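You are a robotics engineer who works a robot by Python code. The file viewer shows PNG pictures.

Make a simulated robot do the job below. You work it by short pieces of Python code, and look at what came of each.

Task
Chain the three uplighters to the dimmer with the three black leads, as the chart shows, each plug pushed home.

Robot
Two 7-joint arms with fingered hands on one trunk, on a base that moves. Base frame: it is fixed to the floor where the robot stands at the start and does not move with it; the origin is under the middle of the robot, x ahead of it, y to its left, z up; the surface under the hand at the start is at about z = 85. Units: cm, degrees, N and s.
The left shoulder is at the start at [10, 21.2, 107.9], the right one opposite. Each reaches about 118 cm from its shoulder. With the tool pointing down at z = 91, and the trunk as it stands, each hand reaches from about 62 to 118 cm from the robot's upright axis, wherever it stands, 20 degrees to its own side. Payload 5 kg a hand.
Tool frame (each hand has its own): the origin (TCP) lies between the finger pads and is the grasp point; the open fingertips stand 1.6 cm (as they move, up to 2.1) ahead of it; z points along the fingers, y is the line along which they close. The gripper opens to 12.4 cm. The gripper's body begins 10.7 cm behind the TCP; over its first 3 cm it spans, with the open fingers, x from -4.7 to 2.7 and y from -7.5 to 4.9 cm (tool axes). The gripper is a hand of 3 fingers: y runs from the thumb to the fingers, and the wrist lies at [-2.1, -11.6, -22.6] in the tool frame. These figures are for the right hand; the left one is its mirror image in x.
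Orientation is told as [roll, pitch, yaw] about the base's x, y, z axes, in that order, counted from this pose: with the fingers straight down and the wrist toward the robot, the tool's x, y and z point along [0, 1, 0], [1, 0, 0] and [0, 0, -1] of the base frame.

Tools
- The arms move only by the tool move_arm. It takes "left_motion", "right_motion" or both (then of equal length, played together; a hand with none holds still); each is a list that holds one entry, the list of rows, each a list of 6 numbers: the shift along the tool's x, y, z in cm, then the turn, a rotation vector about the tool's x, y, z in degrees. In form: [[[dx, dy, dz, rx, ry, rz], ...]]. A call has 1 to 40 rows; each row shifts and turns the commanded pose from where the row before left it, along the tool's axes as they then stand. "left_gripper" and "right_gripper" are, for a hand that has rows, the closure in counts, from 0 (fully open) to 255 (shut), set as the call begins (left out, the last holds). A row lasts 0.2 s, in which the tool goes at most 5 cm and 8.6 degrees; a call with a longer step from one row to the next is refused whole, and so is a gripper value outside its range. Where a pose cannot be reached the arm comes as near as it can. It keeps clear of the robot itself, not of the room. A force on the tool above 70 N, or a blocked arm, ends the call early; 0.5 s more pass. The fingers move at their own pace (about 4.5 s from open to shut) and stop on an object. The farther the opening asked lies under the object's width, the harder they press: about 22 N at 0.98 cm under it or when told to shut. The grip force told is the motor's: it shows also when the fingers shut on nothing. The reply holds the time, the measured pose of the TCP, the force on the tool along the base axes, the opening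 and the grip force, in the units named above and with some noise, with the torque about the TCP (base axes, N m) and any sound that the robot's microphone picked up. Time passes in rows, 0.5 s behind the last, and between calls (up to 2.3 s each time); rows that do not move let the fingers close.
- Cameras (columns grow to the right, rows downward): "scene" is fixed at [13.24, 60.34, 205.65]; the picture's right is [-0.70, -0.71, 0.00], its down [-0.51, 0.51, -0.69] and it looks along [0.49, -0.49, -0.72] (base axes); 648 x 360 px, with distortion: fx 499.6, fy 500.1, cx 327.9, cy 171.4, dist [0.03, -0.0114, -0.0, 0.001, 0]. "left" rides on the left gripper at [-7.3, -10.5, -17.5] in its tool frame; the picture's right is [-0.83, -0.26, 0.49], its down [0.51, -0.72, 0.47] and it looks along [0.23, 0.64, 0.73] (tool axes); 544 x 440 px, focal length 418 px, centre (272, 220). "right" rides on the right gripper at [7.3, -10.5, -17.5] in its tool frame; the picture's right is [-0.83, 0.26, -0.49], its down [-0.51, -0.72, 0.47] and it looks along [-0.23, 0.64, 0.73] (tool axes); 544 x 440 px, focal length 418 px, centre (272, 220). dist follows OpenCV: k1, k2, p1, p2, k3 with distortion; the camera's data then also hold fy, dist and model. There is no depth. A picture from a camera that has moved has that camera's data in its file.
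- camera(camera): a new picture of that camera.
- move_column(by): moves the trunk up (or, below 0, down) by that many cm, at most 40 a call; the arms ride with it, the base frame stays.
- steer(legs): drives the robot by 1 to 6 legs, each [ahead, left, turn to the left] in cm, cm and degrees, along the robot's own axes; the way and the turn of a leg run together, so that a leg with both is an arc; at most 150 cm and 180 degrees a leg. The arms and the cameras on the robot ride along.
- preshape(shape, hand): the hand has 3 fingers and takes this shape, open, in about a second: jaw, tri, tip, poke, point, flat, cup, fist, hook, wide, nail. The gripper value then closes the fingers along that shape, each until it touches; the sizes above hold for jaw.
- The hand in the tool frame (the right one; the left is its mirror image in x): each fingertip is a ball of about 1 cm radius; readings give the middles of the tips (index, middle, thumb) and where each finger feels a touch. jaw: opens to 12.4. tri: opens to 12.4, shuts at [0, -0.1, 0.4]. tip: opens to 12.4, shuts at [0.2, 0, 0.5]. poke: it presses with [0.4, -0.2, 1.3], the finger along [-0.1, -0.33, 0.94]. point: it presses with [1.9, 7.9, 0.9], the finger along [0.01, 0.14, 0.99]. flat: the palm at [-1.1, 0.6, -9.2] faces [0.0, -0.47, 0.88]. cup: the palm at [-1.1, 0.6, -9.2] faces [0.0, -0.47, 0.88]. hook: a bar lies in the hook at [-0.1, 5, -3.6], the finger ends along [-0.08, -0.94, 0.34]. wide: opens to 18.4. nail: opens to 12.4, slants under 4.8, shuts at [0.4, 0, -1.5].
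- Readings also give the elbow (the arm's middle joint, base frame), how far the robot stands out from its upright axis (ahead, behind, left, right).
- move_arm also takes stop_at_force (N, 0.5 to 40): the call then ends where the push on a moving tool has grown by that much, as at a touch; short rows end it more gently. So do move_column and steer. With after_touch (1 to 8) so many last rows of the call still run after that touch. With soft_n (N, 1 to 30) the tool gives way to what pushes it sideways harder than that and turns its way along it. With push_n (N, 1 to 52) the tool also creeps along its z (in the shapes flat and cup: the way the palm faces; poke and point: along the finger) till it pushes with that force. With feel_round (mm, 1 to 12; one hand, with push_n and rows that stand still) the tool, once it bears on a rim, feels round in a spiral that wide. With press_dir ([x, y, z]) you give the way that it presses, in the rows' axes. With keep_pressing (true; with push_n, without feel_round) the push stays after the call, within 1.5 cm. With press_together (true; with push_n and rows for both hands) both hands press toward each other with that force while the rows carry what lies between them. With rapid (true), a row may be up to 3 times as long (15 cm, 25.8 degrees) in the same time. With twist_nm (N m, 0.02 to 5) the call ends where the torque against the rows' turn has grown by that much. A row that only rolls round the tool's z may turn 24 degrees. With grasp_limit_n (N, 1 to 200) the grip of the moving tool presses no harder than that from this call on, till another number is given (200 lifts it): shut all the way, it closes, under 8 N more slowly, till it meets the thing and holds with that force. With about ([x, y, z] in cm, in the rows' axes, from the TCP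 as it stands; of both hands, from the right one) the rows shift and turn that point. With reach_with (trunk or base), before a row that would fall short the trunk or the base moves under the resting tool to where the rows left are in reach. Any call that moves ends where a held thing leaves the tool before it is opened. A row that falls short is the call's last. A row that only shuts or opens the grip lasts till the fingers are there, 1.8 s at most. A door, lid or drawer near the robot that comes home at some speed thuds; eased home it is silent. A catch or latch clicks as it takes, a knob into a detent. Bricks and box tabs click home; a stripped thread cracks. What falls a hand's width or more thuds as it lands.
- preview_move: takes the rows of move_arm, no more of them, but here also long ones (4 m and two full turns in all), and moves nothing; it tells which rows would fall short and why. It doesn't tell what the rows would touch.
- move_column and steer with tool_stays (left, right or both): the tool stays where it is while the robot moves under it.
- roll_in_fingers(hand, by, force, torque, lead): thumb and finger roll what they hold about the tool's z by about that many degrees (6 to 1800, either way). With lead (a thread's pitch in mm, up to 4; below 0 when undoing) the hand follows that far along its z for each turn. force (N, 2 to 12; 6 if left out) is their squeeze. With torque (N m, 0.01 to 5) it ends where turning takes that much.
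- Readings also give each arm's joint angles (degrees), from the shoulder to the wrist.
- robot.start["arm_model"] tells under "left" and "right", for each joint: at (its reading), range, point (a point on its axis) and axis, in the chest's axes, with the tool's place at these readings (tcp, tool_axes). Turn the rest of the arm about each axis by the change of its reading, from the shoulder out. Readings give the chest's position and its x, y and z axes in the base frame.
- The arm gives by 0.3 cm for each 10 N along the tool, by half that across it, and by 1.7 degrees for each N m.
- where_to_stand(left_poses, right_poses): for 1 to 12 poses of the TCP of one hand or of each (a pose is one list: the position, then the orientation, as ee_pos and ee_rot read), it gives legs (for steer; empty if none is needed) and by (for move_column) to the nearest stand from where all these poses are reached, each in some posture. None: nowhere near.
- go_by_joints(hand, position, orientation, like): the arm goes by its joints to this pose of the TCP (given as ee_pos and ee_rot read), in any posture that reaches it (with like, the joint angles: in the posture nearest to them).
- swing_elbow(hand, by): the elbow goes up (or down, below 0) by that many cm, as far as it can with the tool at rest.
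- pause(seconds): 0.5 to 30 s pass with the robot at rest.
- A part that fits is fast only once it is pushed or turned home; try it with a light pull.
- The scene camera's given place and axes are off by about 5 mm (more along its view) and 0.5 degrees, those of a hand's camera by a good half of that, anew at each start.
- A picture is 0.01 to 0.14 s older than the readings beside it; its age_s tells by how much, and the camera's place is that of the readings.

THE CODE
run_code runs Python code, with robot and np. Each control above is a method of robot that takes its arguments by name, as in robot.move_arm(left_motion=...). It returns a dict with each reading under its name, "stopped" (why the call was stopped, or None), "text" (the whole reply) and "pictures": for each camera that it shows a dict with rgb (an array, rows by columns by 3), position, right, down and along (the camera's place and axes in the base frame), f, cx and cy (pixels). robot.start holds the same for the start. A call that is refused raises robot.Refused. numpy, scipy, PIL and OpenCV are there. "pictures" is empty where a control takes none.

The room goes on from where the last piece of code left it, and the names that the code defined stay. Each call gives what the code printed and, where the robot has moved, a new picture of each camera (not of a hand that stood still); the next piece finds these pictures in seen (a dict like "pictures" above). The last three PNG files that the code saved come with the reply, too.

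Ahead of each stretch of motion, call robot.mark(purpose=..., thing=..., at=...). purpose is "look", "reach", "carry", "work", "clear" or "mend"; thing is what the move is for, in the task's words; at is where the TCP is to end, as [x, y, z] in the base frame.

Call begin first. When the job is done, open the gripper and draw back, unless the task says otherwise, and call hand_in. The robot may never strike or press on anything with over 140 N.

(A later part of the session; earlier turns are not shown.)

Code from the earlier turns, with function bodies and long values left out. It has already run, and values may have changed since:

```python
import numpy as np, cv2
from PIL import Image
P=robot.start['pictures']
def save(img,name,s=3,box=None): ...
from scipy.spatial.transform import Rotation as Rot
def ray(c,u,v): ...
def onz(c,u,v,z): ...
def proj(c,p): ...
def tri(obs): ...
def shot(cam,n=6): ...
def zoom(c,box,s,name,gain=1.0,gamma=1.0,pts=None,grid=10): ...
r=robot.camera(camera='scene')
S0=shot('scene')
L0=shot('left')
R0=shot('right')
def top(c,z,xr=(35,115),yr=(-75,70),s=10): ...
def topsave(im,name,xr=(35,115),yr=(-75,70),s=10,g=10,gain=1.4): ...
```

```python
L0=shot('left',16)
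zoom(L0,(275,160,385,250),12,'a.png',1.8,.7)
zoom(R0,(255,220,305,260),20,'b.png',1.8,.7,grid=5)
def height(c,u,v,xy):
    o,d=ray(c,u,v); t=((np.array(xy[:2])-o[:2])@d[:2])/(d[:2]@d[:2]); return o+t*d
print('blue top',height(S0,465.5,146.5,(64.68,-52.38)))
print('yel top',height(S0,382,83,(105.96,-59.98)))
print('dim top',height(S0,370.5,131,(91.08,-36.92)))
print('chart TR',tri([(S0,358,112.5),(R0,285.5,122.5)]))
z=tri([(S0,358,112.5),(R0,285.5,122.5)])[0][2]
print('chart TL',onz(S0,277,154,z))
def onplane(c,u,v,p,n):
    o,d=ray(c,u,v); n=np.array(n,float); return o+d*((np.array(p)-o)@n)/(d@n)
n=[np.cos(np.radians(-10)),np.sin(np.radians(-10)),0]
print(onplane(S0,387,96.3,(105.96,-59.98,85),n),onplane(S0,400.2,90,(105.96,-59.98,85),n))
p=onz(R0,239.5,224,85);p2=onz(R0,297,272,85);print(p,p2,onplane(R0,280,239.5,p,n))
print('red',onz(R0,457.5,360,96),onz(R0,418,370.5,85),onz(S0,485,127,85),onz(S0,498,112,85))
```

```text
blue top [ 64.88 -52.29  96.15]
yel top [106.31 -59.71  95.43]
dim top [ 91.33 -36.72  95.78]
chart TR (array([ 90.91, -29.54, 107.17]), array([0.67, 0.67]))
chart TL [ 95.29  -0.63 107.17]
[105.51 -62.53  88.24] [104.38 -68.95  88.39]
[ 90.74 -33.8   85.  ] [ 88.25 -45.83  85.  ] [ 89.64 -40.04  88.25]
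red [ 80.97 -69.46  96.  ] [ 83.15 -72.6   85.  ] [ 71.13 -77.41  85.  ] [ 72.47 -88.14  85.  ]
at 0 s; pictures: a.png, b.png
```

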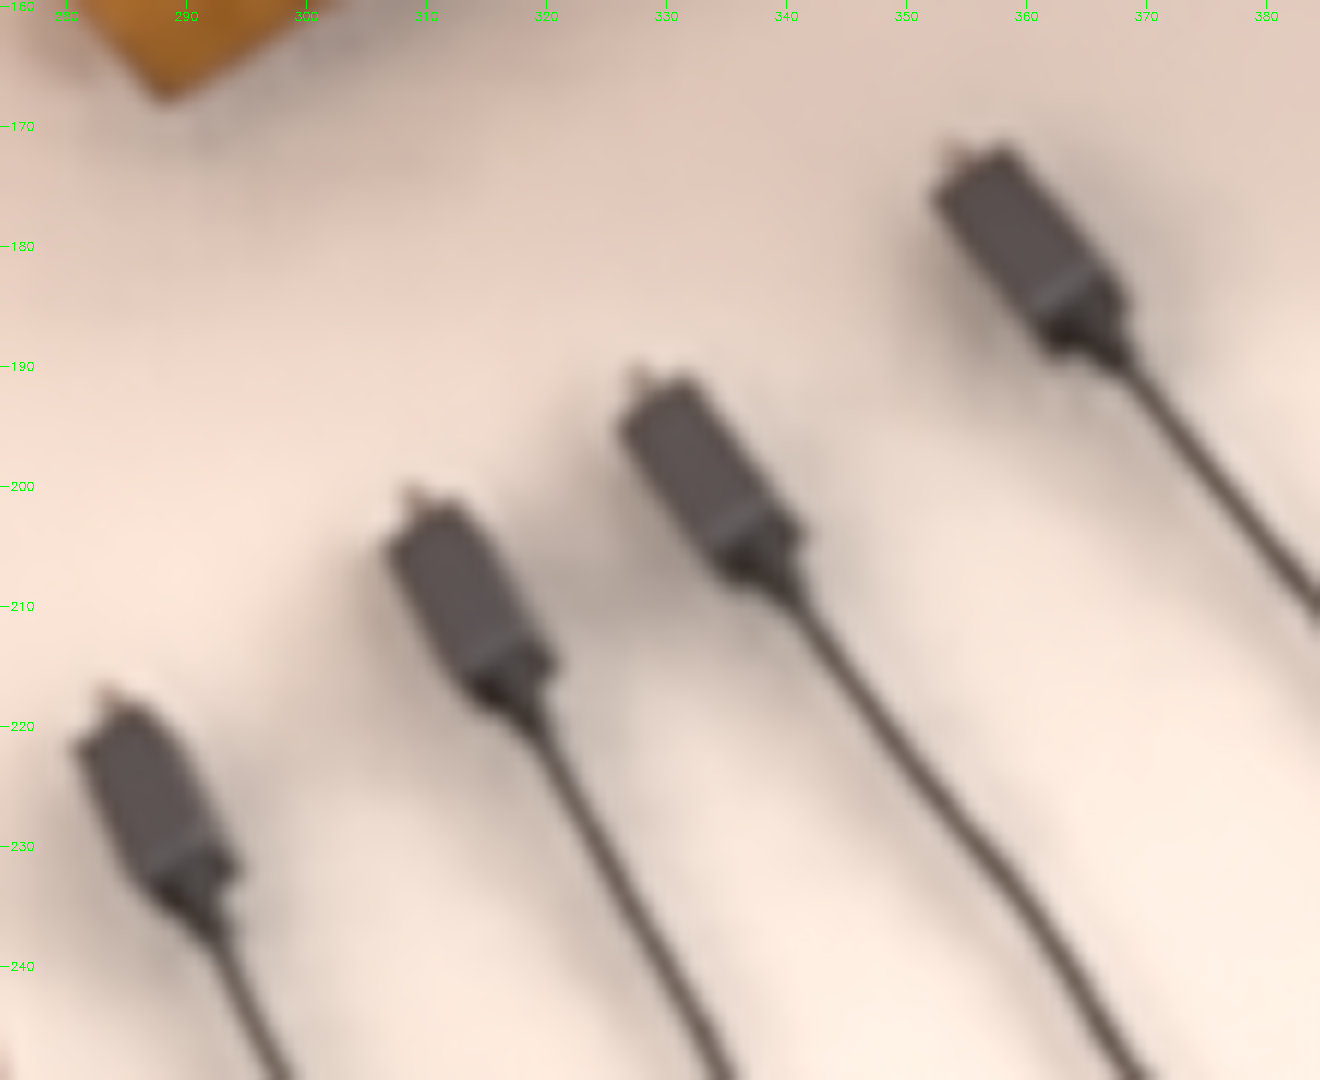

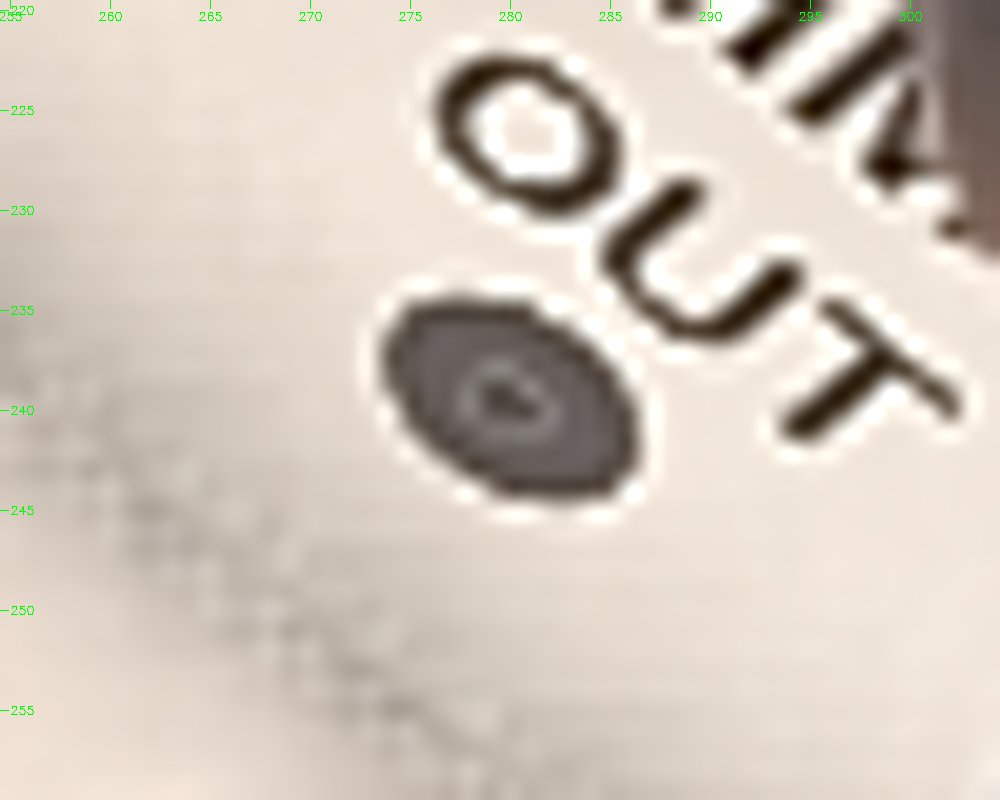

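```python
print(tri([(L0,513,126),(R0,22,90)]),tri([(L0,526.5,160.5),(R0,4.5,123)]), onz(L0,520,175,85))
RB=np.array([[0,1,0],[1,0,0],[0,0,-1.]]).T
def Rof(e): return Rot.from_euler('xyz',e,degrees=True).as_matrix()@RB
def eul(R): return Rot.from_matrix(R@RB.T).as_euler('xyz',degrees=True)
AM=robot.start['arm_model']
def fk(h,q,chest):
    m=AM[h]; R=np.eye(3); t=np.zeros(3); pts=[]; axs=[]
    for i in range(7):
        p=np.array(m['point'][i]); a=np.array(m['axis'][i]); a=a/np.linalg.norm(a)
        pts.append(R@p+t); axs.append(R@a)
        Ri=Rot.from_rotvec(a*np.radians(q[i]-m['at'][i])).as_matrix()
        t=t+R@(p-Ri@p); R=R@Ri
    cp,C=chest
    return cp+C@(R@np.array(m['tcp'])+t), C@R@np.array(m['tool_axes']).T, np.array([cp+C@p for p in pts]), np.array([C@a for a in axs])
def chest_of(r): return np.array(r['chest position']),np.array(r['chest axes']).T
from scipy.optimize import least_squares
def ik(h,p,R,chest,q0,w=0.003):
    lo,hi=np.array(AM[h]['range']).T
    def f(q):
        P_,R_,_,_=fk(h,q,chest)
        return np.r_[P_-p,Rot.from_matrix(R_@R.T).as_rotvec()*30,w*(q-q0)]
    s=least_squares(f,np.clip(q0,lo+.1,hi-.1),bounds=(lo,hi),max_nfev=60)
    return s.x,np.linalg.norm(s.fun[:6])
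st=robot.start
print(fk('right',st['right_joint angles'],chest_of(st)))
A=38
key=dict(C2=[70.4,10,86,A,0,0],C1=[75.5,9.5,86,A,0,0],B=[95,19,86,A,0,-90],A=[95,27.5,86,A,0,-90],dim=[87.5,-39.6,88.5,A,0,-101],yin=[103.5,-61,88.5,A,0,-100],yout=[102.4,-67.5,88.5,A,0,-100],bin=[62.7,-54,88.5,A,0,-90],bout=[58,-60.5,88.5,A,0,-90],rin=[69.4,-79,88.5,A,0,-83],tr=[68,-15,86,A,0,-10])
for k,v in key.items(): print(k,robot.where_to_stand(right_poses=[v])['text'])
print(robot.where_to_stand(right_poses=list(key.values()))['text'])
```

```text
(array([86.88,  0.15, 90.67]), array([0., 0.])) (array([84.22,  0.41, 86.44]), array([0.1, 0.1])) [83.83  1.64 85.  ]
(array([ 60.08, -29.38, 119.54]), array([[ 0.,  1., -0.],
       [ 1., -0., -0.],
       [-0., -0., -1.]]), array([[ 10.09, -12.83, 107.82],
       [ 10.09, -21.2 , 107.82],
       [ 17.67, -33.39, 107.83],
       [ 37.26, -60.64, 110.68],
       [ 42.63, -52.72, 121.68],
       [ 48.51, -31.5 , 142.1 ],
       [ 51.82, -31.51, 137.71]]), array([[ 0.  , -1.  ,  0.  ],
       [ 0.  ,  0.  , -1.  ],
       [ 0.53, -0.85,  0.  ],
       [-0.67, -0.41,  0.62],
       [ 0.2 ,  0.71,  0.68],
       [-0.62,  0.63, -0.47],
       [ 0.6 , -0.  , -0.8 ]]))
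C2 legs: []
by: 0.0
C1 legs: []
by: 0.0
B legs: [[7.5, 15.0, 0.0]]
by: 0.0
A legs: [[15.0, 15.0, 0.0]]
by: 0.0
dim legs: []
by: 0.0
yin legs: [[15.0, 0.0, 0.0]]
by: 0.0
yout legs: [[15.0, 0.0, 0.0]]
by: 0.0
bin legs: []
by: 0.0
bout legs: []
by: 0.0
rin legs: []
by: 0.0
tr legs: []
by: 0.0
legs: [[7.5, 7.5, 0.0], [0.0, 0.0, 15.0]]
by: 0.0
at 0 s; pictures: scene
```

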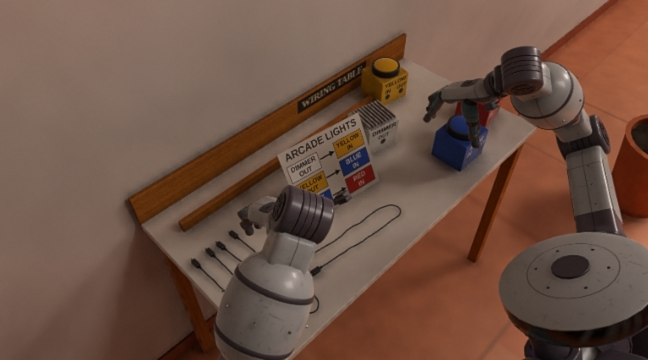

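```python
def chest_at(bx,by,hd,dz,c0=chest_of(st)):
    Z=Rot.from_euler('z',hd,degrees=True).as_matrix()
    return Z@c0[0]+[bx,by,dz], Z@c0[1]
def ik_e(h,p,R,chest,q0,ez):
    lo,hi=np.array(AM[h]['range']).T
    def f(q):
        P_,R_,pts,_=fk(h,q,chest)
        return np.r_[P_-p,Rot.from_matrix(R_@R.T).as_rotvec()*30,0.02*(pts[3][2]-ez)]
    s=least_squares(f,np.clip(q0,lo+.1,hi-.1),bounds=(lo,hi),max_nfev=80)
    return s.x,np.linalg.norm(s.fun[:6])
q0=np.array(st['right_joint angles'])
for stand in [(0,0,0,0),(10,7,12,0),(10,7,12,15),(15,15,0,15)]:
    print(stand); ch=chest_at(*stand)
    for k,v in key.items():
        q,e=ik_e('right',np.array(v[:3]),Rof(v[3:]),ch,q0,115+stand[3]*.5)
        pts=fk('right',q,ch)[2]
        print('  ',k,q.round(0),round(e,2),'elb',pts[3].round(0),'wr',pts[5].round(0))
```

```text
(0, 0, 0, 0)
   C2 [ 139.   37. -111.  121. -139.   44.  -56.] 0.0 elb [ 50. -47. 115.] wr [ 59.  -6. 102.]
   C1 [ 138.   36. -111.  114. -134.   39.  -62.] 0.0 elb [ 50. -46. 115.] wr [ 64.  -6. 102.]
   B [ 138.  -18. -124.   49. -102.   91.  -11.] 0.0 elb [ 54.  -4. 115.] wr [ 79.  31. 102.]
   A [ 122.  -23.  -90.   37. -142.  102.  -23.] 1.9 elb [ 53.   1. 105.] wr [ 78.  37. 103.]
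   dim [ 141.   49. -114.  100. -130.   96.  -14.] 0.0 elb [ 43. -55. 115.] wr [ 74. -25. 105.]
   yin [ 141.   42. -125.   57. -120.   65.  -38.] 0.0 elb [ 47. -51. 115.] wr [ 90. -47. 105.]
   yout [ 141.   44. -128.   54. -118.   60.  -42.] 0.0 elb [ 46. -52. 115.] wr [ 89. -53. 105.]
   bin [  43.   99.  -16.  134. -141.   84.  -26.] 0.0 elb [ 13. -69. 115.] wr [ 47. -42. 105.]
   bout [  88.  105.  -62.  134. -142.   76.  -32.] 0.0 elb [  4. -68. 115.] wr [ 42. -49. 105.]
   rin [  64.  101.  -41.  101. -132.   49.  -55.] 0.0 elb [  9. -69. 115.] wr [ 53. -69. 105.]
   tr [ 151.   67. -126.  131. -136.   36.  -67.] 0.0 elb [ 31. -64. 115.] wr [ 54. -28. 102.]
(10, 7, 12, 0)
   C2 [ 149.   64. -125.  144. -148.   49.  -51.] 0.0 elb [ 55. -48. 115.] wr [ 59.  -6. 102.]
   C1 [ 149.   64. -124.  137. -144.   44.  -56.] 0.0 elb [ 55. -48. 115.] wr [ 64.  -6. 102.]
   B [ 137.   15. -110.   91. -116.  110.    7.] 0.0 elb [ 72. -11. 115.] wr [ 79.  31. 102.]
   A [ 137.    5. -111.   80. -112.  109.    6.] 0.0 elb [ 71.  -3. 115.] wr [ 79.  39. 102.]
   dim [ 170.   81. -141.  120. -136.   99.  -17.] 0.0 elb [ 43. -56. 113.] wr [ 74. -25. 105.]
   yin [ 164.   74. -143.   81. -131.   68.  -37.] 0.0 elb [ 47. -53. 115.] wr [ 90. -47. 105.]
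   yout [ 168.   76. -147.   76. -129.   63.  -42.] 0.0 elb [ 46. -54. 115.] wr [ 89. -53. 105.]
   bin [ 112.  130.  -88.  140. -144.   69.  -38.] 0.0 elb [  6. -55. 115.] wr [ 47. -42. 105.]
   bout [ 114.  139.  -91.  136. -142.   58.  -47.] 0.0 elb [ -1. -52. 115.] wr [ 42. -49. 105.]
   rin [ 109.  124.  -88.  101. -125.   38.  -70.] 0.0 elb [ 11. -57. 115.] wr [ 53. -69. 105.]
   tr [  94.  108.  -73.  144. -129.   29.  -85.] 0.79 elb [ 25. -59. 115.] wr [ 55. -29. 102.]
(10, 7, 12, 15)
   C2 [  91.   65.  -84.  137. -164.   52.  -64.] 0.03 elb [ 52. -49. 110.] wr [ 59.  -6. 102.]
   C1 [ 114.   64. -107.  131. -164.   44.  -55.] 0.01 elb [ 56. -47. 117.] wr [ 64.  -6. 102.]
   B [ 128.   12. -118.   86. -120.  102.   13.] 0.0 elb [ 72.  -8. 122.] wr [ 79.  31. 102.]
   A [ 128.    1. -120.   74. -115.  100.   11.] 0.0 elb [ 71.   1. 122.] wr [ 79.  39. 102.]
   dim [ 134.   79. -122.  116. -146.   92.   -6.] 0.0 elb [ 46. -54. 122.] wr [ 74. -25. 105.]
   yin [ 132.   74. -120.   76. -139.   63.  -28.] 0.0 elb [ 50. -52. 122.] wr [ 90. -47. 105.]
   yout [ 133.   76. -122.   71. -137.   56.  -32.] 0.0 elb [ 48. -53. 122.] wr [ 89. -53. 105.]
   bin [ 141.  130. -124.  134. -164.   70.  -42.] 0.32 elb [  6. -55. 114.] wr [ 47. -43. 105.]
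   bout [ 127.  134. -117.  131. -164.   56.  -38.] 0.01 elb [  1. -54. 121.] wr [ 42. -49. 105.]
   rin [ 124.  119. -111.   96. -144.   32.  -57.] 0.0 elb [ 13. -58. 123.] wr [ 53. -69. 105.]
   tr [ 127.  101. -125.  138. -164.   28.  -68.] 0.0 elb [ 28. -59. 121.] wr [ 54. -28. 102.]
(15, 15, 0, 15)
   C2 [ 103.   63.  -99.  139. -164.   45.  -65.] 0.02 elb [ 48. -47. 113.] wr [ 59.  -6. 102.]
   C1 [ 120.   59. -114.  132. -164.   39.  -58.] 0.01 elb [ 52. -46. 118.] wr [ 64.  -6. 102.]
   B [ 128.    6. -117.   93. -123.  103.   14.] 0.0 elb [ 73.  -8. 122.] wr [ 79.  31. 102.]
   A [ 128.   -4. -118.   83. -118.  102.   13.] 0.0 elb [ 73.   0. 122.] wr [ 79.  39. 102.]
   dim [ 131.   72. -119.  115. -148.   87.  -10.] 0.0 elb [ 43. -51. 122.] wr [ 74. -25. 105.]
   yin [ 130.   63. -119.   72. -138.   57.  -31.] 0.0 elb [ 50. -48. 122.] wr [ 90. -47. 105.]
   yout [ 130.   64. -122.   65. -134.   50.  -36.] 0.0 elb [ 49. -48. 122.] wr [ 89. -53. 105.]
   bin [ 123.  116. -114.  129. -164.   59.  -33.] 0.0 elb [  7. -51. 123.] wr [ 47. -42. 105.]
   bout [ 124.  123. -114.  124. -161.   49.  -41.] 0.0 elb [  2. -48. 123.] wr [ 42. -49. 105.]
   rin [ 122.  106. -109.   88. -136.   26.  -66.] 0.0 elb [ 15. -53. 123.] wr [ 53. -69. 105.]
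   tr [ 103.   95. -102.  135. -155.   20.  -78.] 0.0 elb [ 24. -54. 123.] wr [ 54. -28. 102.]
at 0 s; pictures: none, as the robot has not moved
```

```python
from scipy.interpolate import CubicSpline, PchipInterpolator
from scipy.spatial.transform import Slerp
last=dict(robot.start); LOG=[]
def pose(h='right'): return np.array(last[h+'_ee_pos'],float),Rof(last[h+'_ee_rot'])
def upd(r,show=True,h='right'):
    global last
    last=r; LOG.append({k:v for k,v in r.items() if k!='pictures'})
    if show:
        other='left_' if h=='right' else 'right_'
        print(' | '.join(l for l in r['text'].split('\n') if not l.startswith((other,'chest axes','stands out','trunk','robot x','chest pos'))))
    return r
def rows_from(ps,Rs):
    return [list(map(float,np.r_[Rs[i].T@(ps[i+1]-ps[i]),np.degrees(Rot.from_matrix(Rs[i].T@Rs[i+1]).as_rotvec())])) for i in range(len(ps)-1)]
def plan(wps,h='right',v=3.5,w=6.5,nmin=2,start=None):
    p0,R0_=start or pose(h)
    ps=[p0]+[np.array(x[0],float) for x in wps]; Rs=[R0_]
    for x in wps: Rs.append(Rs[-1] if x[1] is None else (Rof(x[1]) if np.ndim(x[1])==1 else x[1]))
    d=[max(np.linalg.norm(ps[i+1]-ps[i])/v,np.degrees(Rot.from_matrix(Rs[i].T@Rs[i+1]).magnitude())/w,1e-3) for i in range(len(ps)-1)]
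    s=np.r_[0,np.cumsum(d)]
    fp=PchipInterpolator(s,np.array(ps)); fr=Slerp(s,Rot.from_matrix(Rs))
    n=max(nmin,int(np.ceil(s[-1]+1.5)))
    while True:
        wt=np.minimum(1,np.minimum(np.arange(1,n+1),np.arange(n,0,-1))/2.5); t=np.r_[0,np.cumsum(wt)]/wt.sum()*s[-1]; t=np.clip(t,0,s[-1])
        P_=fp(t);R_=fr(t).as_matrix(); rows=rows_from(P_,R_); a=np.array(rows)
        if np.linalg.norm(a[:,:3],axis=1).max()<4.9 and np.linalg.norm(a[:,3:],axis=1).max()<8.4: break
        n+=1
    return rows,P_,R_
def go(wps,h='right',grip=None,v=3.5,w=6.5,nmin=2,still=0,show=True,**kw):
    rows=plan(wps,h,v,w,nmin)[0]+[[0.]*6]*still
    for i in range(0,len(rows),40):
        a={h+'_motion':[rows[i:i+40]]}
        if grip is not None: a[h+'_gripper']=grip
        r=upd(robot.move_arm(**a,**kw),show,h)
        if r['stopped']: print('STOPPED',r['stopped']); break
    return r
def prev(wps,h='right',**k):
    rows=plan(wps,h,**k)[0]; print(len(rows),robot.preview_move(**{h+'_motion':[rows]})['text'])
TILT=35
wp=[([70.2,9.3,93],[TILT,0,0])]
prev(wp)
robot.mark(purpose='reach',thing='plug of the first black lead',at=[70.2,9.3,86.2])
upd(robot.preshape(shape='tip',hand='right'))
go(wp,grip=178,nmin=17);
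```

```text
16 every row is in reach
right fingertips at the last pose, as now bent (base frame): [[77.4, 10.3, 93.2], [77.5, 8.3, 91.6], [63.1, 9.5, 92.8]]
t: 0.9 | right_ee_pos: [59.94, -29.44, 119.72] | right_ee_rot: [0.0, -0.1, 0.0] | right_ft_force: [-0.1, 0.7, 0.5] | right_wrist_torque: [-0.01, 0.01, -0.03] | right_gripper_width: 11.91 | right_grasp_force: 0.1 | right_shape: tip | right_fingertips: [[0.03, 6.68, 0.39], [-1.26, -0.39, -5.1], [-0.02, -7.2, 0.18]] | right_joint angles: [126.7, 58.1, -38.5, 119.7, -97.8, 115.2, -128.7] | right_elbow: [37.06, -60.67, 110.97]
t: 4.8 | right_ee_pos: [70.3, 9.28, 92.87] | right_ee_rot: [34.8, 0.0, -0.2] | right_ft_force: [0.5, 0.3, 0.0] | right_wrist_torque: [-0.01, 0.01, -0.01] | right_gripper_width: 4.0 | right_grasp_force: 0.0 | right_shape: tip | right_fingertips: [[0.11, 2.81, 0.42], [-1.34, -0.39, -5.61], [-0.02, -3.01, 0.28]] | right_joint angles: [106.4, 34.8, -64.1, 121.6, -130.7, 74.0, -87.4] | right_elbow: [49.5, -45.88, 95.4] | right joints allow a turn about the tool's z of: [290.0, -60.0]
at 5 s; pictures: scene, right
```

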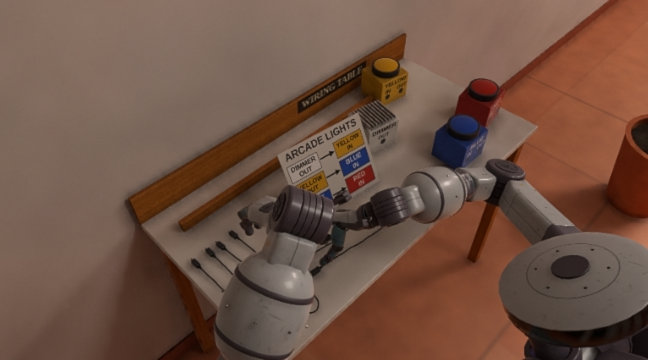

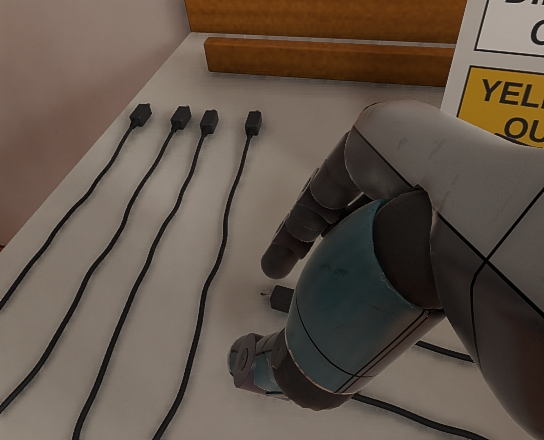

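```python
def snap(cam='right',n=6):
    c=shot(cam,n)
    if cam!='scene': c['tp'],c['tR']=pose(cam); c['tips']=np.array(last[cam+'_fingertips'])
    return c
R1=snap();L1=snap('left');S1=snap('scene')
print({k:v for k,v in R1.items() if k!='rgb'})
zoom(R1,(120,90,280,150),10,'a.png',1.8,.7)
zoom(R1,(210,230,330,400),8,'b.png',1.8,.7)
zoom(L1,(380,180,544,440),5,'c.png',1.6,.8)
```

```text
{'position': array([ 59.81,   5.3 , 111.55]), 'right': array([ 0.26, -0.96, -0.07]), 'down': array([-0.72, -0.15, -0.68]), 'along': array([ 0.64,  0.23, -0.73]), 'f': 417.6, 'cx': 272.0, 'cy': 220.0, 'age_s': 0.03, 'tp': array([70.3 ,  9.28, 92.87]), 'tR': array([[ 0.  ,  1.  ,  0.  ],
       [ 0.82, -0.  ,  0.57],
       [ 0.57,  0.  , -0.82]]), 'tips': array([[ 0.11,  2.81,  0.42],
       [-1.34, -0.39, -5.61],
       [-0.02, -3.01,  0.28]])}
at 5 s; pictures: a.png, b.png, c.png
```

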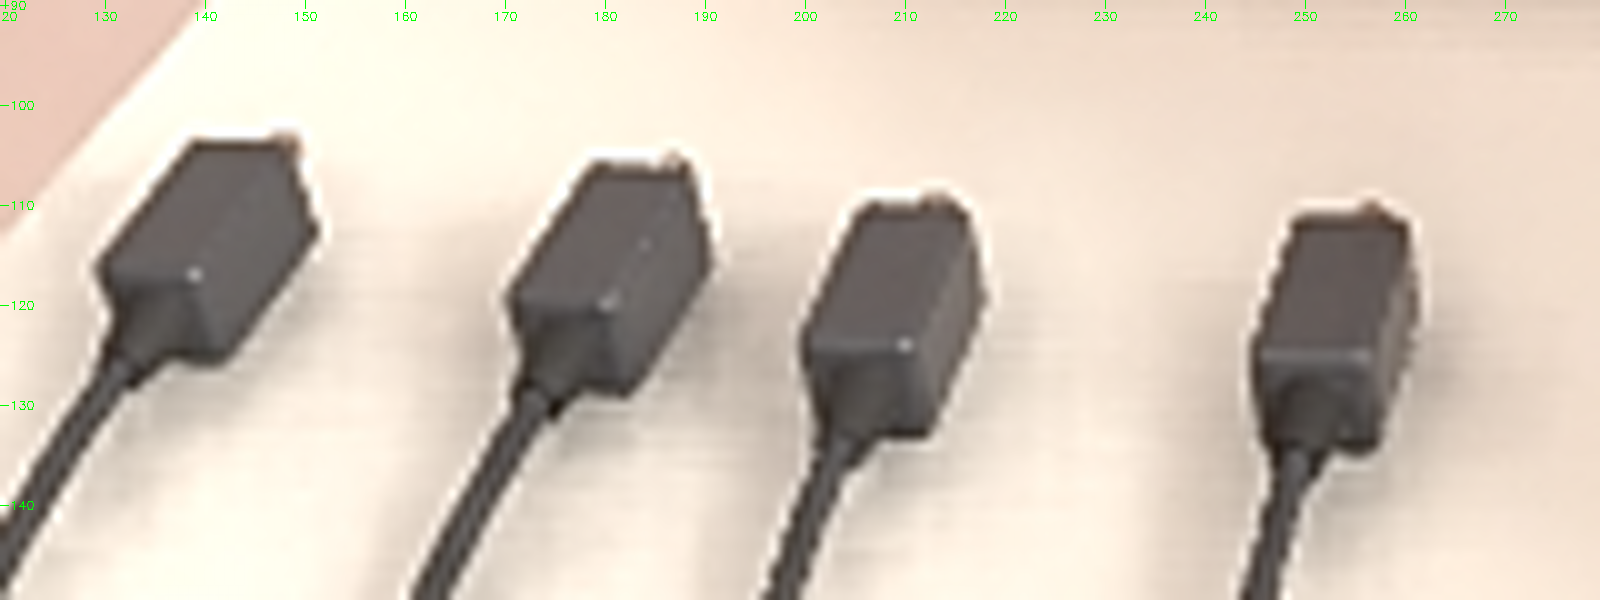

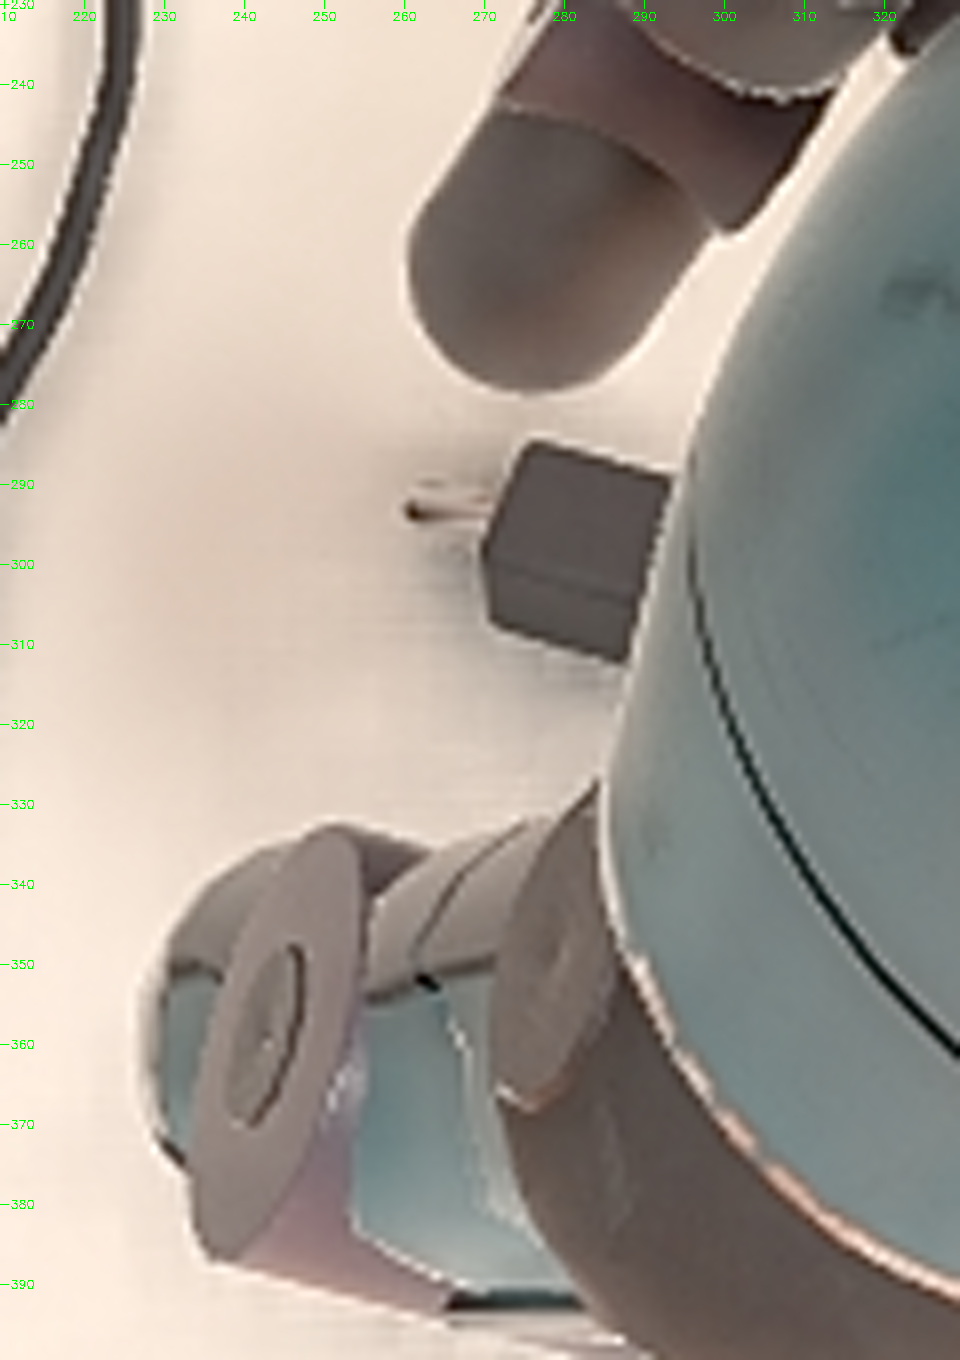

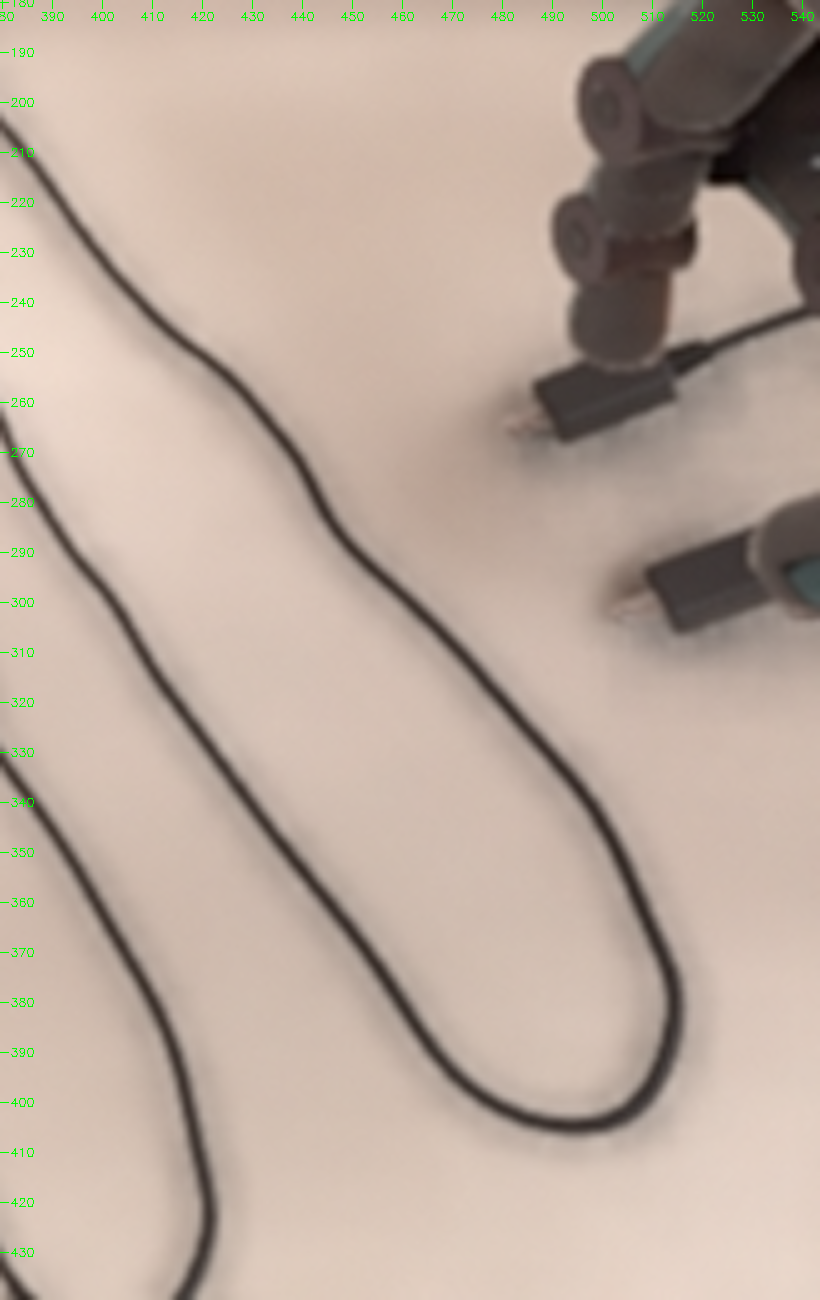

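```python
from scipy.ndimage import map_coordinates, gaussian_filter1d
from scipy.spatial import ConvexHull
def gray(c):
    if 'g' not in c: c['g']=np.asarray(c['rgb'],np.float32).mean(2)
    return c['g']
print('index tip', proj(R1,R1['tp']+R1['tR']@R1['tips'][0]), proj(L1,R1['tp']+R1['tR']@R1['tips'][0]))
SG=np.array([[i,j,k] for i in(-1,1) for j in(-1,1) for k in(-1,1)])
def corners(p,R,dims,bv=.12): return p+(SG*(np.array(dims)/2-bv))@R.T
def sil_edges(c,p,R,dims,rng=3.0,bv=.12,thr=22,dark=70):
    uv=proj(c,corners(p,R,dims,bv)); H=ConvexHull(uv).vertices; g=gray(c); out=[]
    off=bv*c['f']/((p-c['position'])@c['along'])
    for i,j in zip(H,np.roll(H,-1)):
        a,b=uv[i],uv[j]; L=np.linalg.norm(b-a)
        if L<2.5: continue
        t=(b-a)/L; n=np.array([t[1],-t[0]])
        if n@(a-uv.mean(0))<0: n=-n
        for s in np.arange(.7,L-.5,1.0):
            ds=np.arange(-rng-2.5,rng+2.51,.25)+off; q=a+t*s+ds[:,None]*n
            pr=map_coordinates(g,[q[:,1],q[:,0]],order=1,mode='nearest'); gr=gaussian_filter1d(pr,2.5,order=1)
            k=10+np.argmax(gr[10:-10])
            if pr[k+9]-pr[k-9]>thr and pr[k-9]<dark and 10<k<len(pr)-11: out.append((i,j,q[k]))
    return out
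def sil_res(c,p,R,dims,ed,bv=.12):
    uv=proj(c,corners(p,R,dims,bv)); off=bv*c['f']/((p-c['position'])@c['along']); m=uv.mean(0); res=[]
    for i,j,q in ed:
        t=uv[j]-uv[i]; t=t/np.linalg.norm(t); n=np.array([t[1],-t[0]])
        if n@(uv[i]-m)<0: n=-n
        res.append(n@(q-uv[i])-off)
    return np.array(res)
Rz=lambda a: Rot.from_euler('z',a,degrees=True).as_matrix()
x=np.r_[85,2.8,1.5,1.4, 95.6,32.4,0, 95.8,27.4,0, 95.5,23.9,2, 96,18.9,2, 70.2,10.1,88]
for it in range(4):
    E=[(c,k,sil_edges(c,np.r_[x[4+3*k:6+3*k],x[0]+x[3]/2],Rz(x[6+3*k]),x[1:4],rng=[6,3,2,2][it])) for c in (L0,R1) for k in range(5)]
    f=lambda x: np.concatenate([sil_res(c,np.r_[x[4+3*k:6+3*k],x[0]+x[3]/2]+(np.r_[0,x[-1],0] if c is L0 and len(x)>19 else 0),Rz(x[6+3*k]),x[1:4],e) for c,k,e in E])
    s=least_squares(f,np.r_[x[:19],0],loss='soft_l1',f_scale=.5); x=s.x; print(x,np.std(s.fun),len(s.fun))
zoom(R1,(120,90,280,150),10,'a.png',1.8,.7,pts=[q for c,k,e in E if c is R1 for _,_,q in e]);
```

```text
index tip [282.95 265.73] [507.47 244.73]
[84.69  2.89  1.3   1.35 95.62 32.61  4.17 95.85 27.61  4.12 95.58 24.07  6.94 96.14 19.08  6.25 70.24 10.23 85.31 -0.18] 1.1419007182828664 548
[84.59  2.81  1.29  1.4  95.69 32.69  2.99 95.93 27.68  2.93 95.65 24.12  6.49 96.23 19.13  5.78 70.26 10.35 84.5  -0.24] 0.7084485201426164 500
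[84.47  2.76  1.31  1.39 95.89 32.83  2.31 96.12 27.8   2.04 95.88 24.23  6.07 96.45 19.21  5.53 70.3  10.49 84.5  -0.32] 0.31296640097055056 450
[84.49  2.76  1.33  1.37 95.86 32.81  2.52 96.09 27.77  2.05 95.86 24.22  6.35 96.42 19.21  5.85 71.84 24.96 83.94 -0.24] 0.37228059637139066 346
at 5 s; pictures: a.png
```

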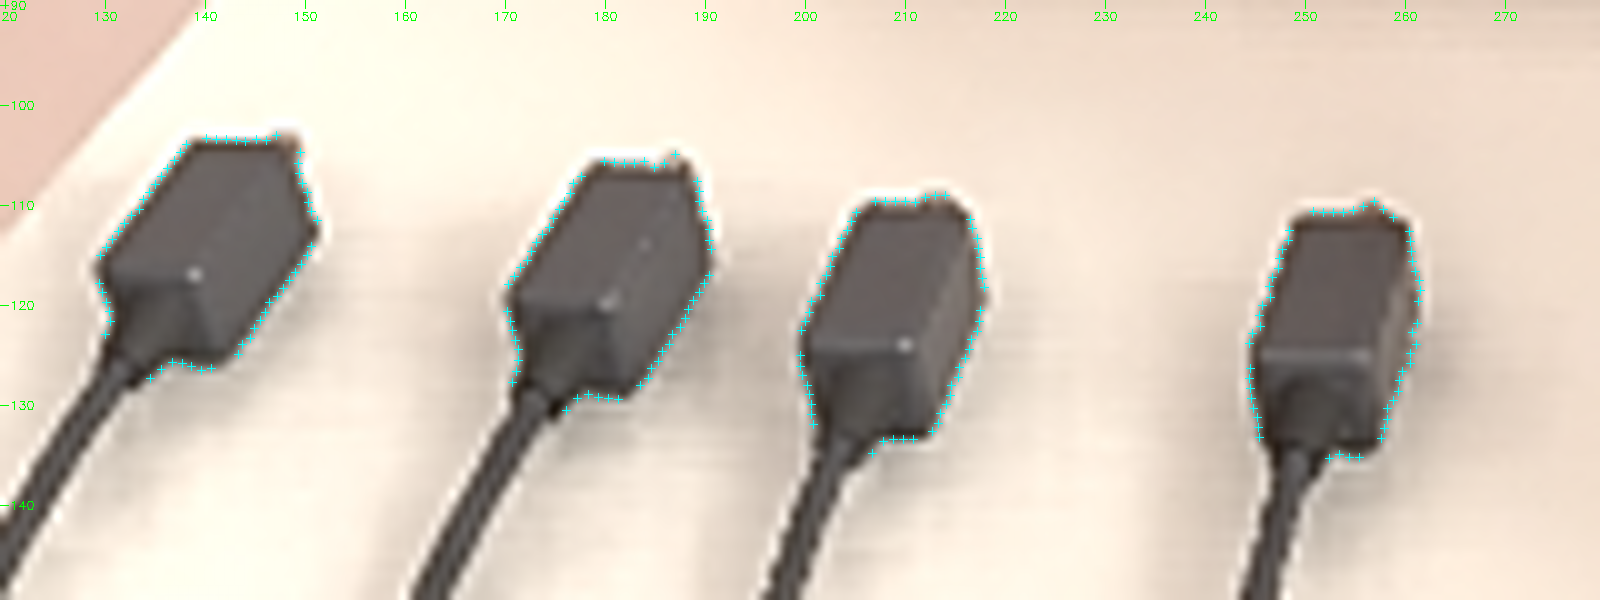

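```python
DIM=np.array([2.8,1.35,1.35])
def circ_fit(c,uv,r,a0,a1,rng=3,sign=1):
    g=gray(c); uv=np.array(uv,float)
    for it in range(3):
        pts=[]
        for a in np.radians(np.linspace(a0,a1,40)):
            ds=r+np.arange(-rng,rng+.01,.1); q=uv+ds[:,None]*[np.cos(a),np.sin(a)]
            gr=sign*gaussian_filter1d(map_coordinates(g,[q[:,1],q[:,0]],order=1),5,order=1); pts.append(q[np.argmax(gr)])
        pts=np.array(pts); s=least_squares(lambda x:np.linalg.norm(pts-x[:2],axis=1)-x[2],np.r_[uv,r],loss='soft_l1',f_scale=.3); uv,r=s.x[:2],s.x[2]
    return uv,r,np.std(s.fun)
print(circ_fit(R1,(276,263),15.5,35,205),circ_fit(L1,(503.5,243.5),10,10,180,2))
CAL={'right':np.zeros(6),'left':np.zeros(6)}
def cal(c,h='right',k=None):
    k=CAL[h] if k is None else k; gray(c); d=dict(c)
    M=np.array([c['right'],c['down'],c['along']]).T
    d['position']=c['position']+M@k[:3]; M=M@Rot.from_rotvec(np.radians(k[3:])).as_matrix()
    d['right'],d['down'],d['along']=M.T; return d
zoom(R1,(430,0,544,150),8,'a.png',1.5,.8);zoom(R0,(0,0,150,140),8,'b.png',1.5,.8);zoom(L0,(440,0,544,185),7,'c.png',1.5,.8);
```

```text
(array([276.32, 262.81]), np.float64(15.924676369354012), np.float64(0.12729282355931493)) (array([503.18, 241.47]), np.float64(10.50095906483505), np.float64(0.35120594980076764))
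at 5 s; pictures: a.png, b.png, c.png
```

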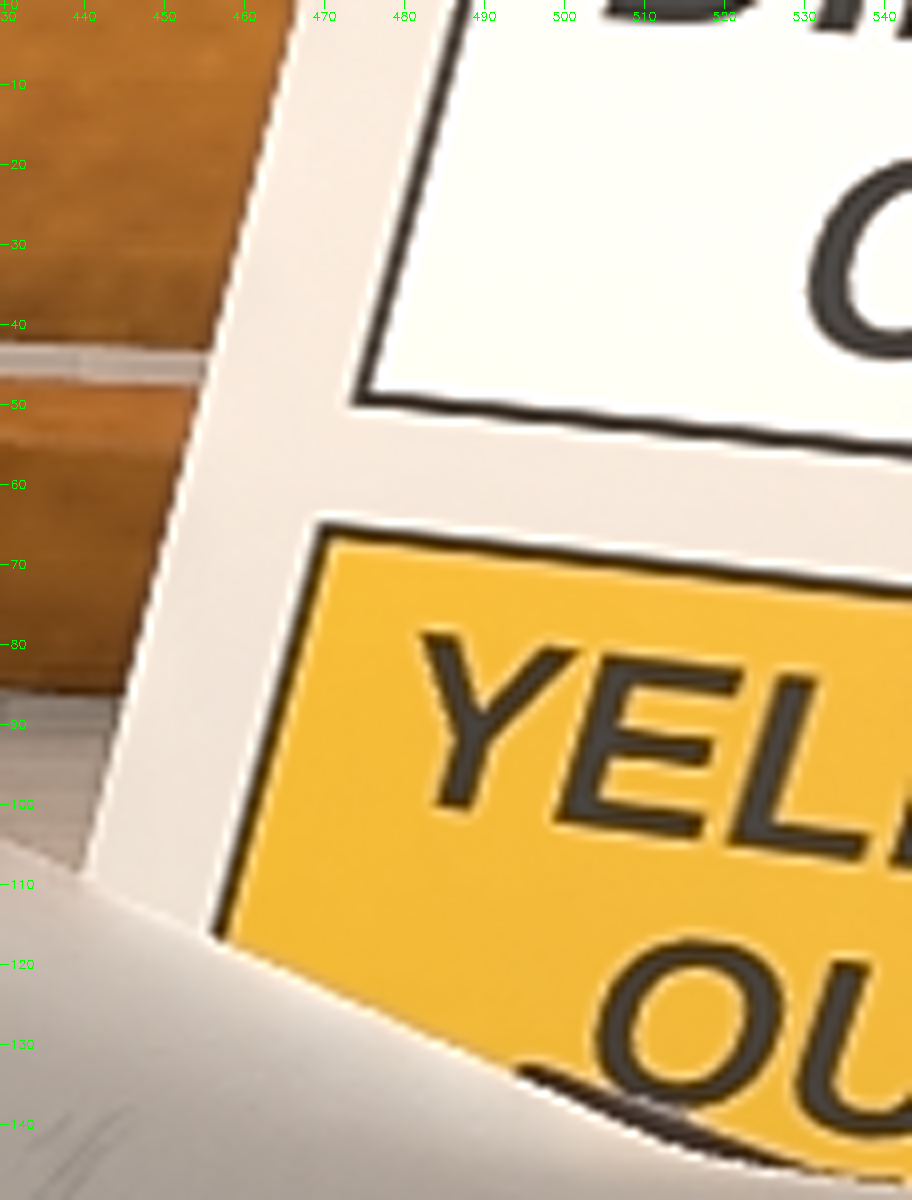

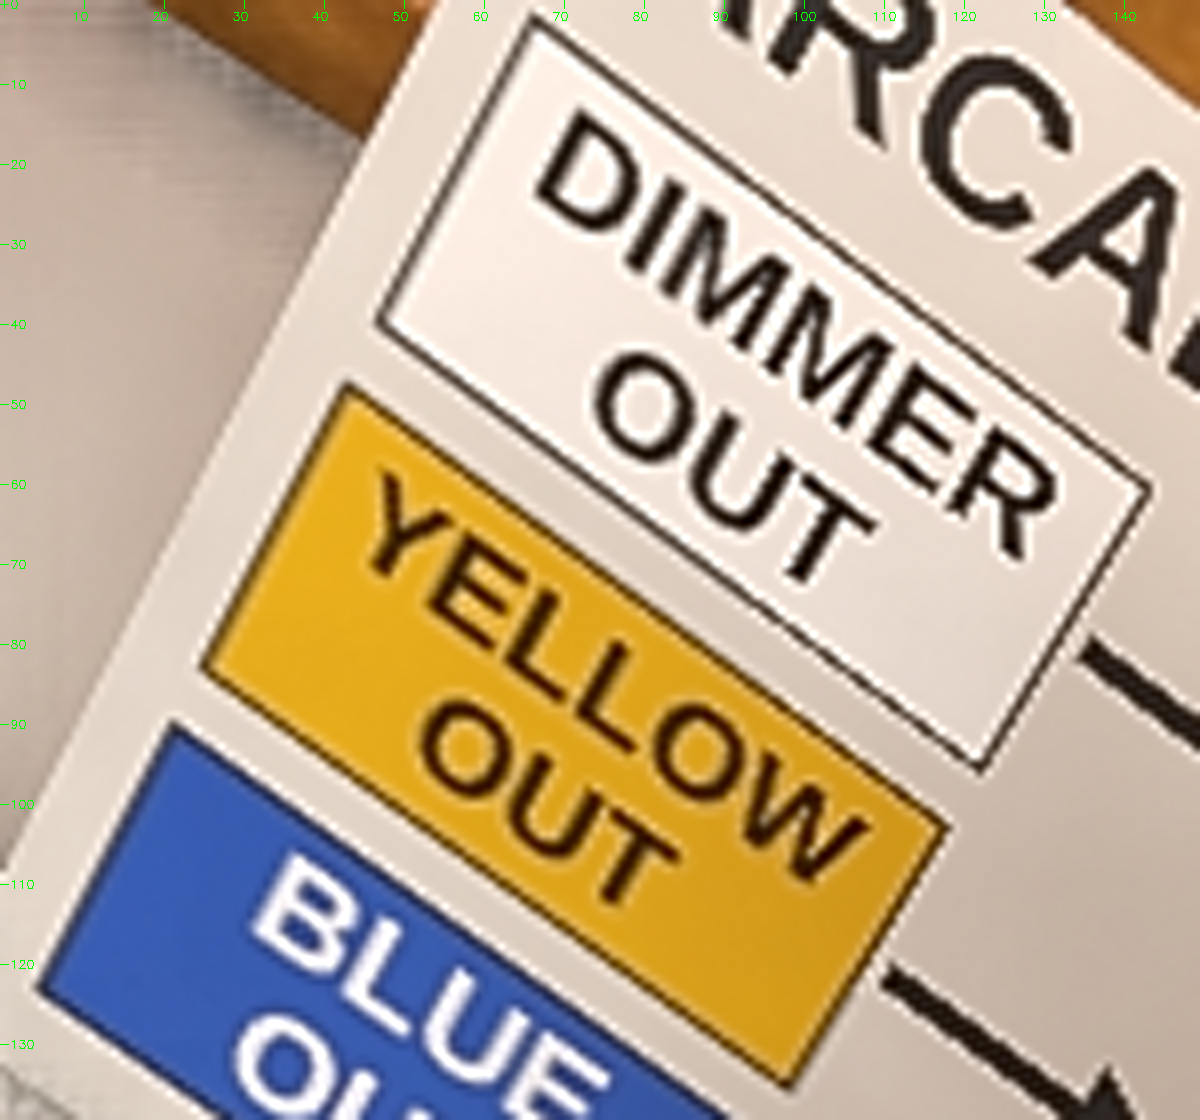

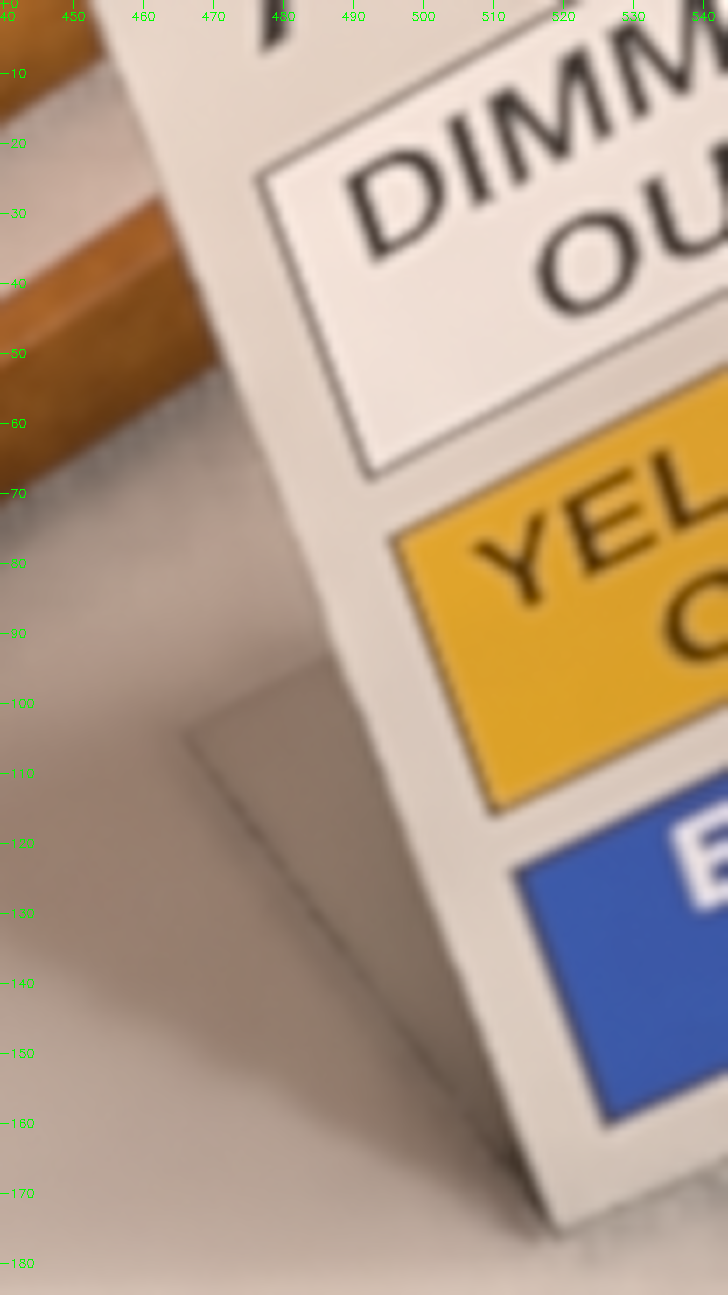

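```python
for c,h in((R0,'right'),(R1,'right'),(L0,'left'),(L1,'left')): c['h']=h
TR=[[(R1,474.3,49.5),(R0,46.8,39.8),(L0,492.3,68.0)],[(R1,469.7,65.6),(R0,42.7,47.6),(L0,495.4,76.4)],[(R0,66.2,1.7),(L0,476.3,25.0)],[(R0,24.8,82.8),(L0,510.0,115.8)],[(R0,21.1,90),(L0,513,124.2)],[(R0,4.5,122.9),(L0,526.3,160.5)]]
TIPO=[(R1,R1['tp']+R1['tR']@R1['tips'][0],(276.32,262.81),1.0),(L1,R1['tp']+R1['tR']@R1['tips'][0],(503.3,242.3),1.5)]
x=np.r_[84.59,2.81,1.29,1.4,95.69,32.69,2.99,95.93,27.68,2.93,95.65,24.12,6.49,96.23,19.13,5.78,70.26,10.3,85]
pp=lambda x,k:(np.r_[x[4+3*k:6+3*k],x[0]+x[3]/2],Rz(x[6+3*k]),x[1:4])
X=np.r_[x,np.zeros(12),np.concatenate([tri(t)[0] for t in TR])]
for it in range(3):
    K=lambda X,c:cal(c,k=X[19:25] if c['h']=='right' else X[25:31])
    E=[(c,k,sil_edges(K(X,c),*pp(X,k),rng=[4,3,2][it])) for c in (L0,R1) for k in range(5)]
    def f(X):
        r=[sil_res(K(X,c),*pp(X,k),e)/1.0 for c,k,e in E]
        for i,t in enumerate(TR):
            for c,u,v in t: r.append((proj(K(X,c),X[31+3*i:34+3*i])-[u,v])/.6)
        for c,p,uv,sg in TIPO: r.append((proj(K(X,c),p)-uv)/sg)
        r.append(X[19:31]/.3); return np.concatenate(r)
    s=least_squares(f,X,loss='soft_l1',f_scale=1.5); X=s.x; print(X[:19],X[19:25],X[25:31],s.fun[-44:-12])
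CAL['right']=X[19:25].copy();CAL['left']=X[25:31].copy()
```

```text
[84.07  2.83  1.3   1.44 96.01 32.51  1.92 96.21 27.42  2.24 95.9  23.81  6.08 96.45 18.75  5.35 70.19  9.84 83.93] [ 0.38 -0.09 -0.23 -0.58  0.01  0.54] [ 0.27  0.09 -0.29 -0.01 -0.11 -0.1 ] [ 0.69 -0.04 -0.12 -0.06 -0.68  0.68  0.93  0.09 -0.05 -0.45 -0.72  0.98  0.3  -0.42  0.24  0.42  0.03 -0.04  0.02  0.04 -0.17  0.25 -0.13 -0.26 -0.27  0.42
 -0.2  -0.43  0.1  -0.26  0.63  1.19]
[84.1   2.86  1.3   1.43 95.99 32.47  2.79 96.18 27.39  2.42 95.88 23.78  6.1  96.43 18.73  5.54 70.22  9.82 84.1 ] [ 0.37 -0.09 -0.22 -0.58  0.03  0.55] [ 0.29  0.08 -0.24 -0.01 -0.11 -0.13] [ 0.69 -0.07 -0.11 -0.02 -0.69  0.73  0.93  0.05 -0.05 -0.4  -0.74  1.05  0.29 -0.4   0.23  0.4   0.04 -0.06  0.03  0.06 -0.15  0.23 -0.12 -0.24 -0.25  0.39
 -0.18 -0.4   0.15 -0.29  0.65  1.36]
[84.13  2.8   1.31  1.41 96.03 32.45  2.42 96.24 27.38  2.06 95.96 23.78  6.14 96.49 18.72  5.45 70.26  9.8  84.04] [ 0.33 -0.04 -0.21 -0.47  0.11  0.51] [ 0.32  0.03 -0.19 -0.05 -0.11 -0.21] [ 0.5  -0.06 -0.07 -0.02 -0.5   0.55  0.75  0.05 -0.01 -0.39 -0.57  0.9   0.26 -0.36  0.21  0.36  0.04 -0.05  0.03  0.05 -0.16  0.24 -0.12 -0.24 -0.26  0.4
 -0.19 -0.42  0.22 -0.32  0.64  1.66]
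at 5 s; pictures: none, as the robot has not moved
```

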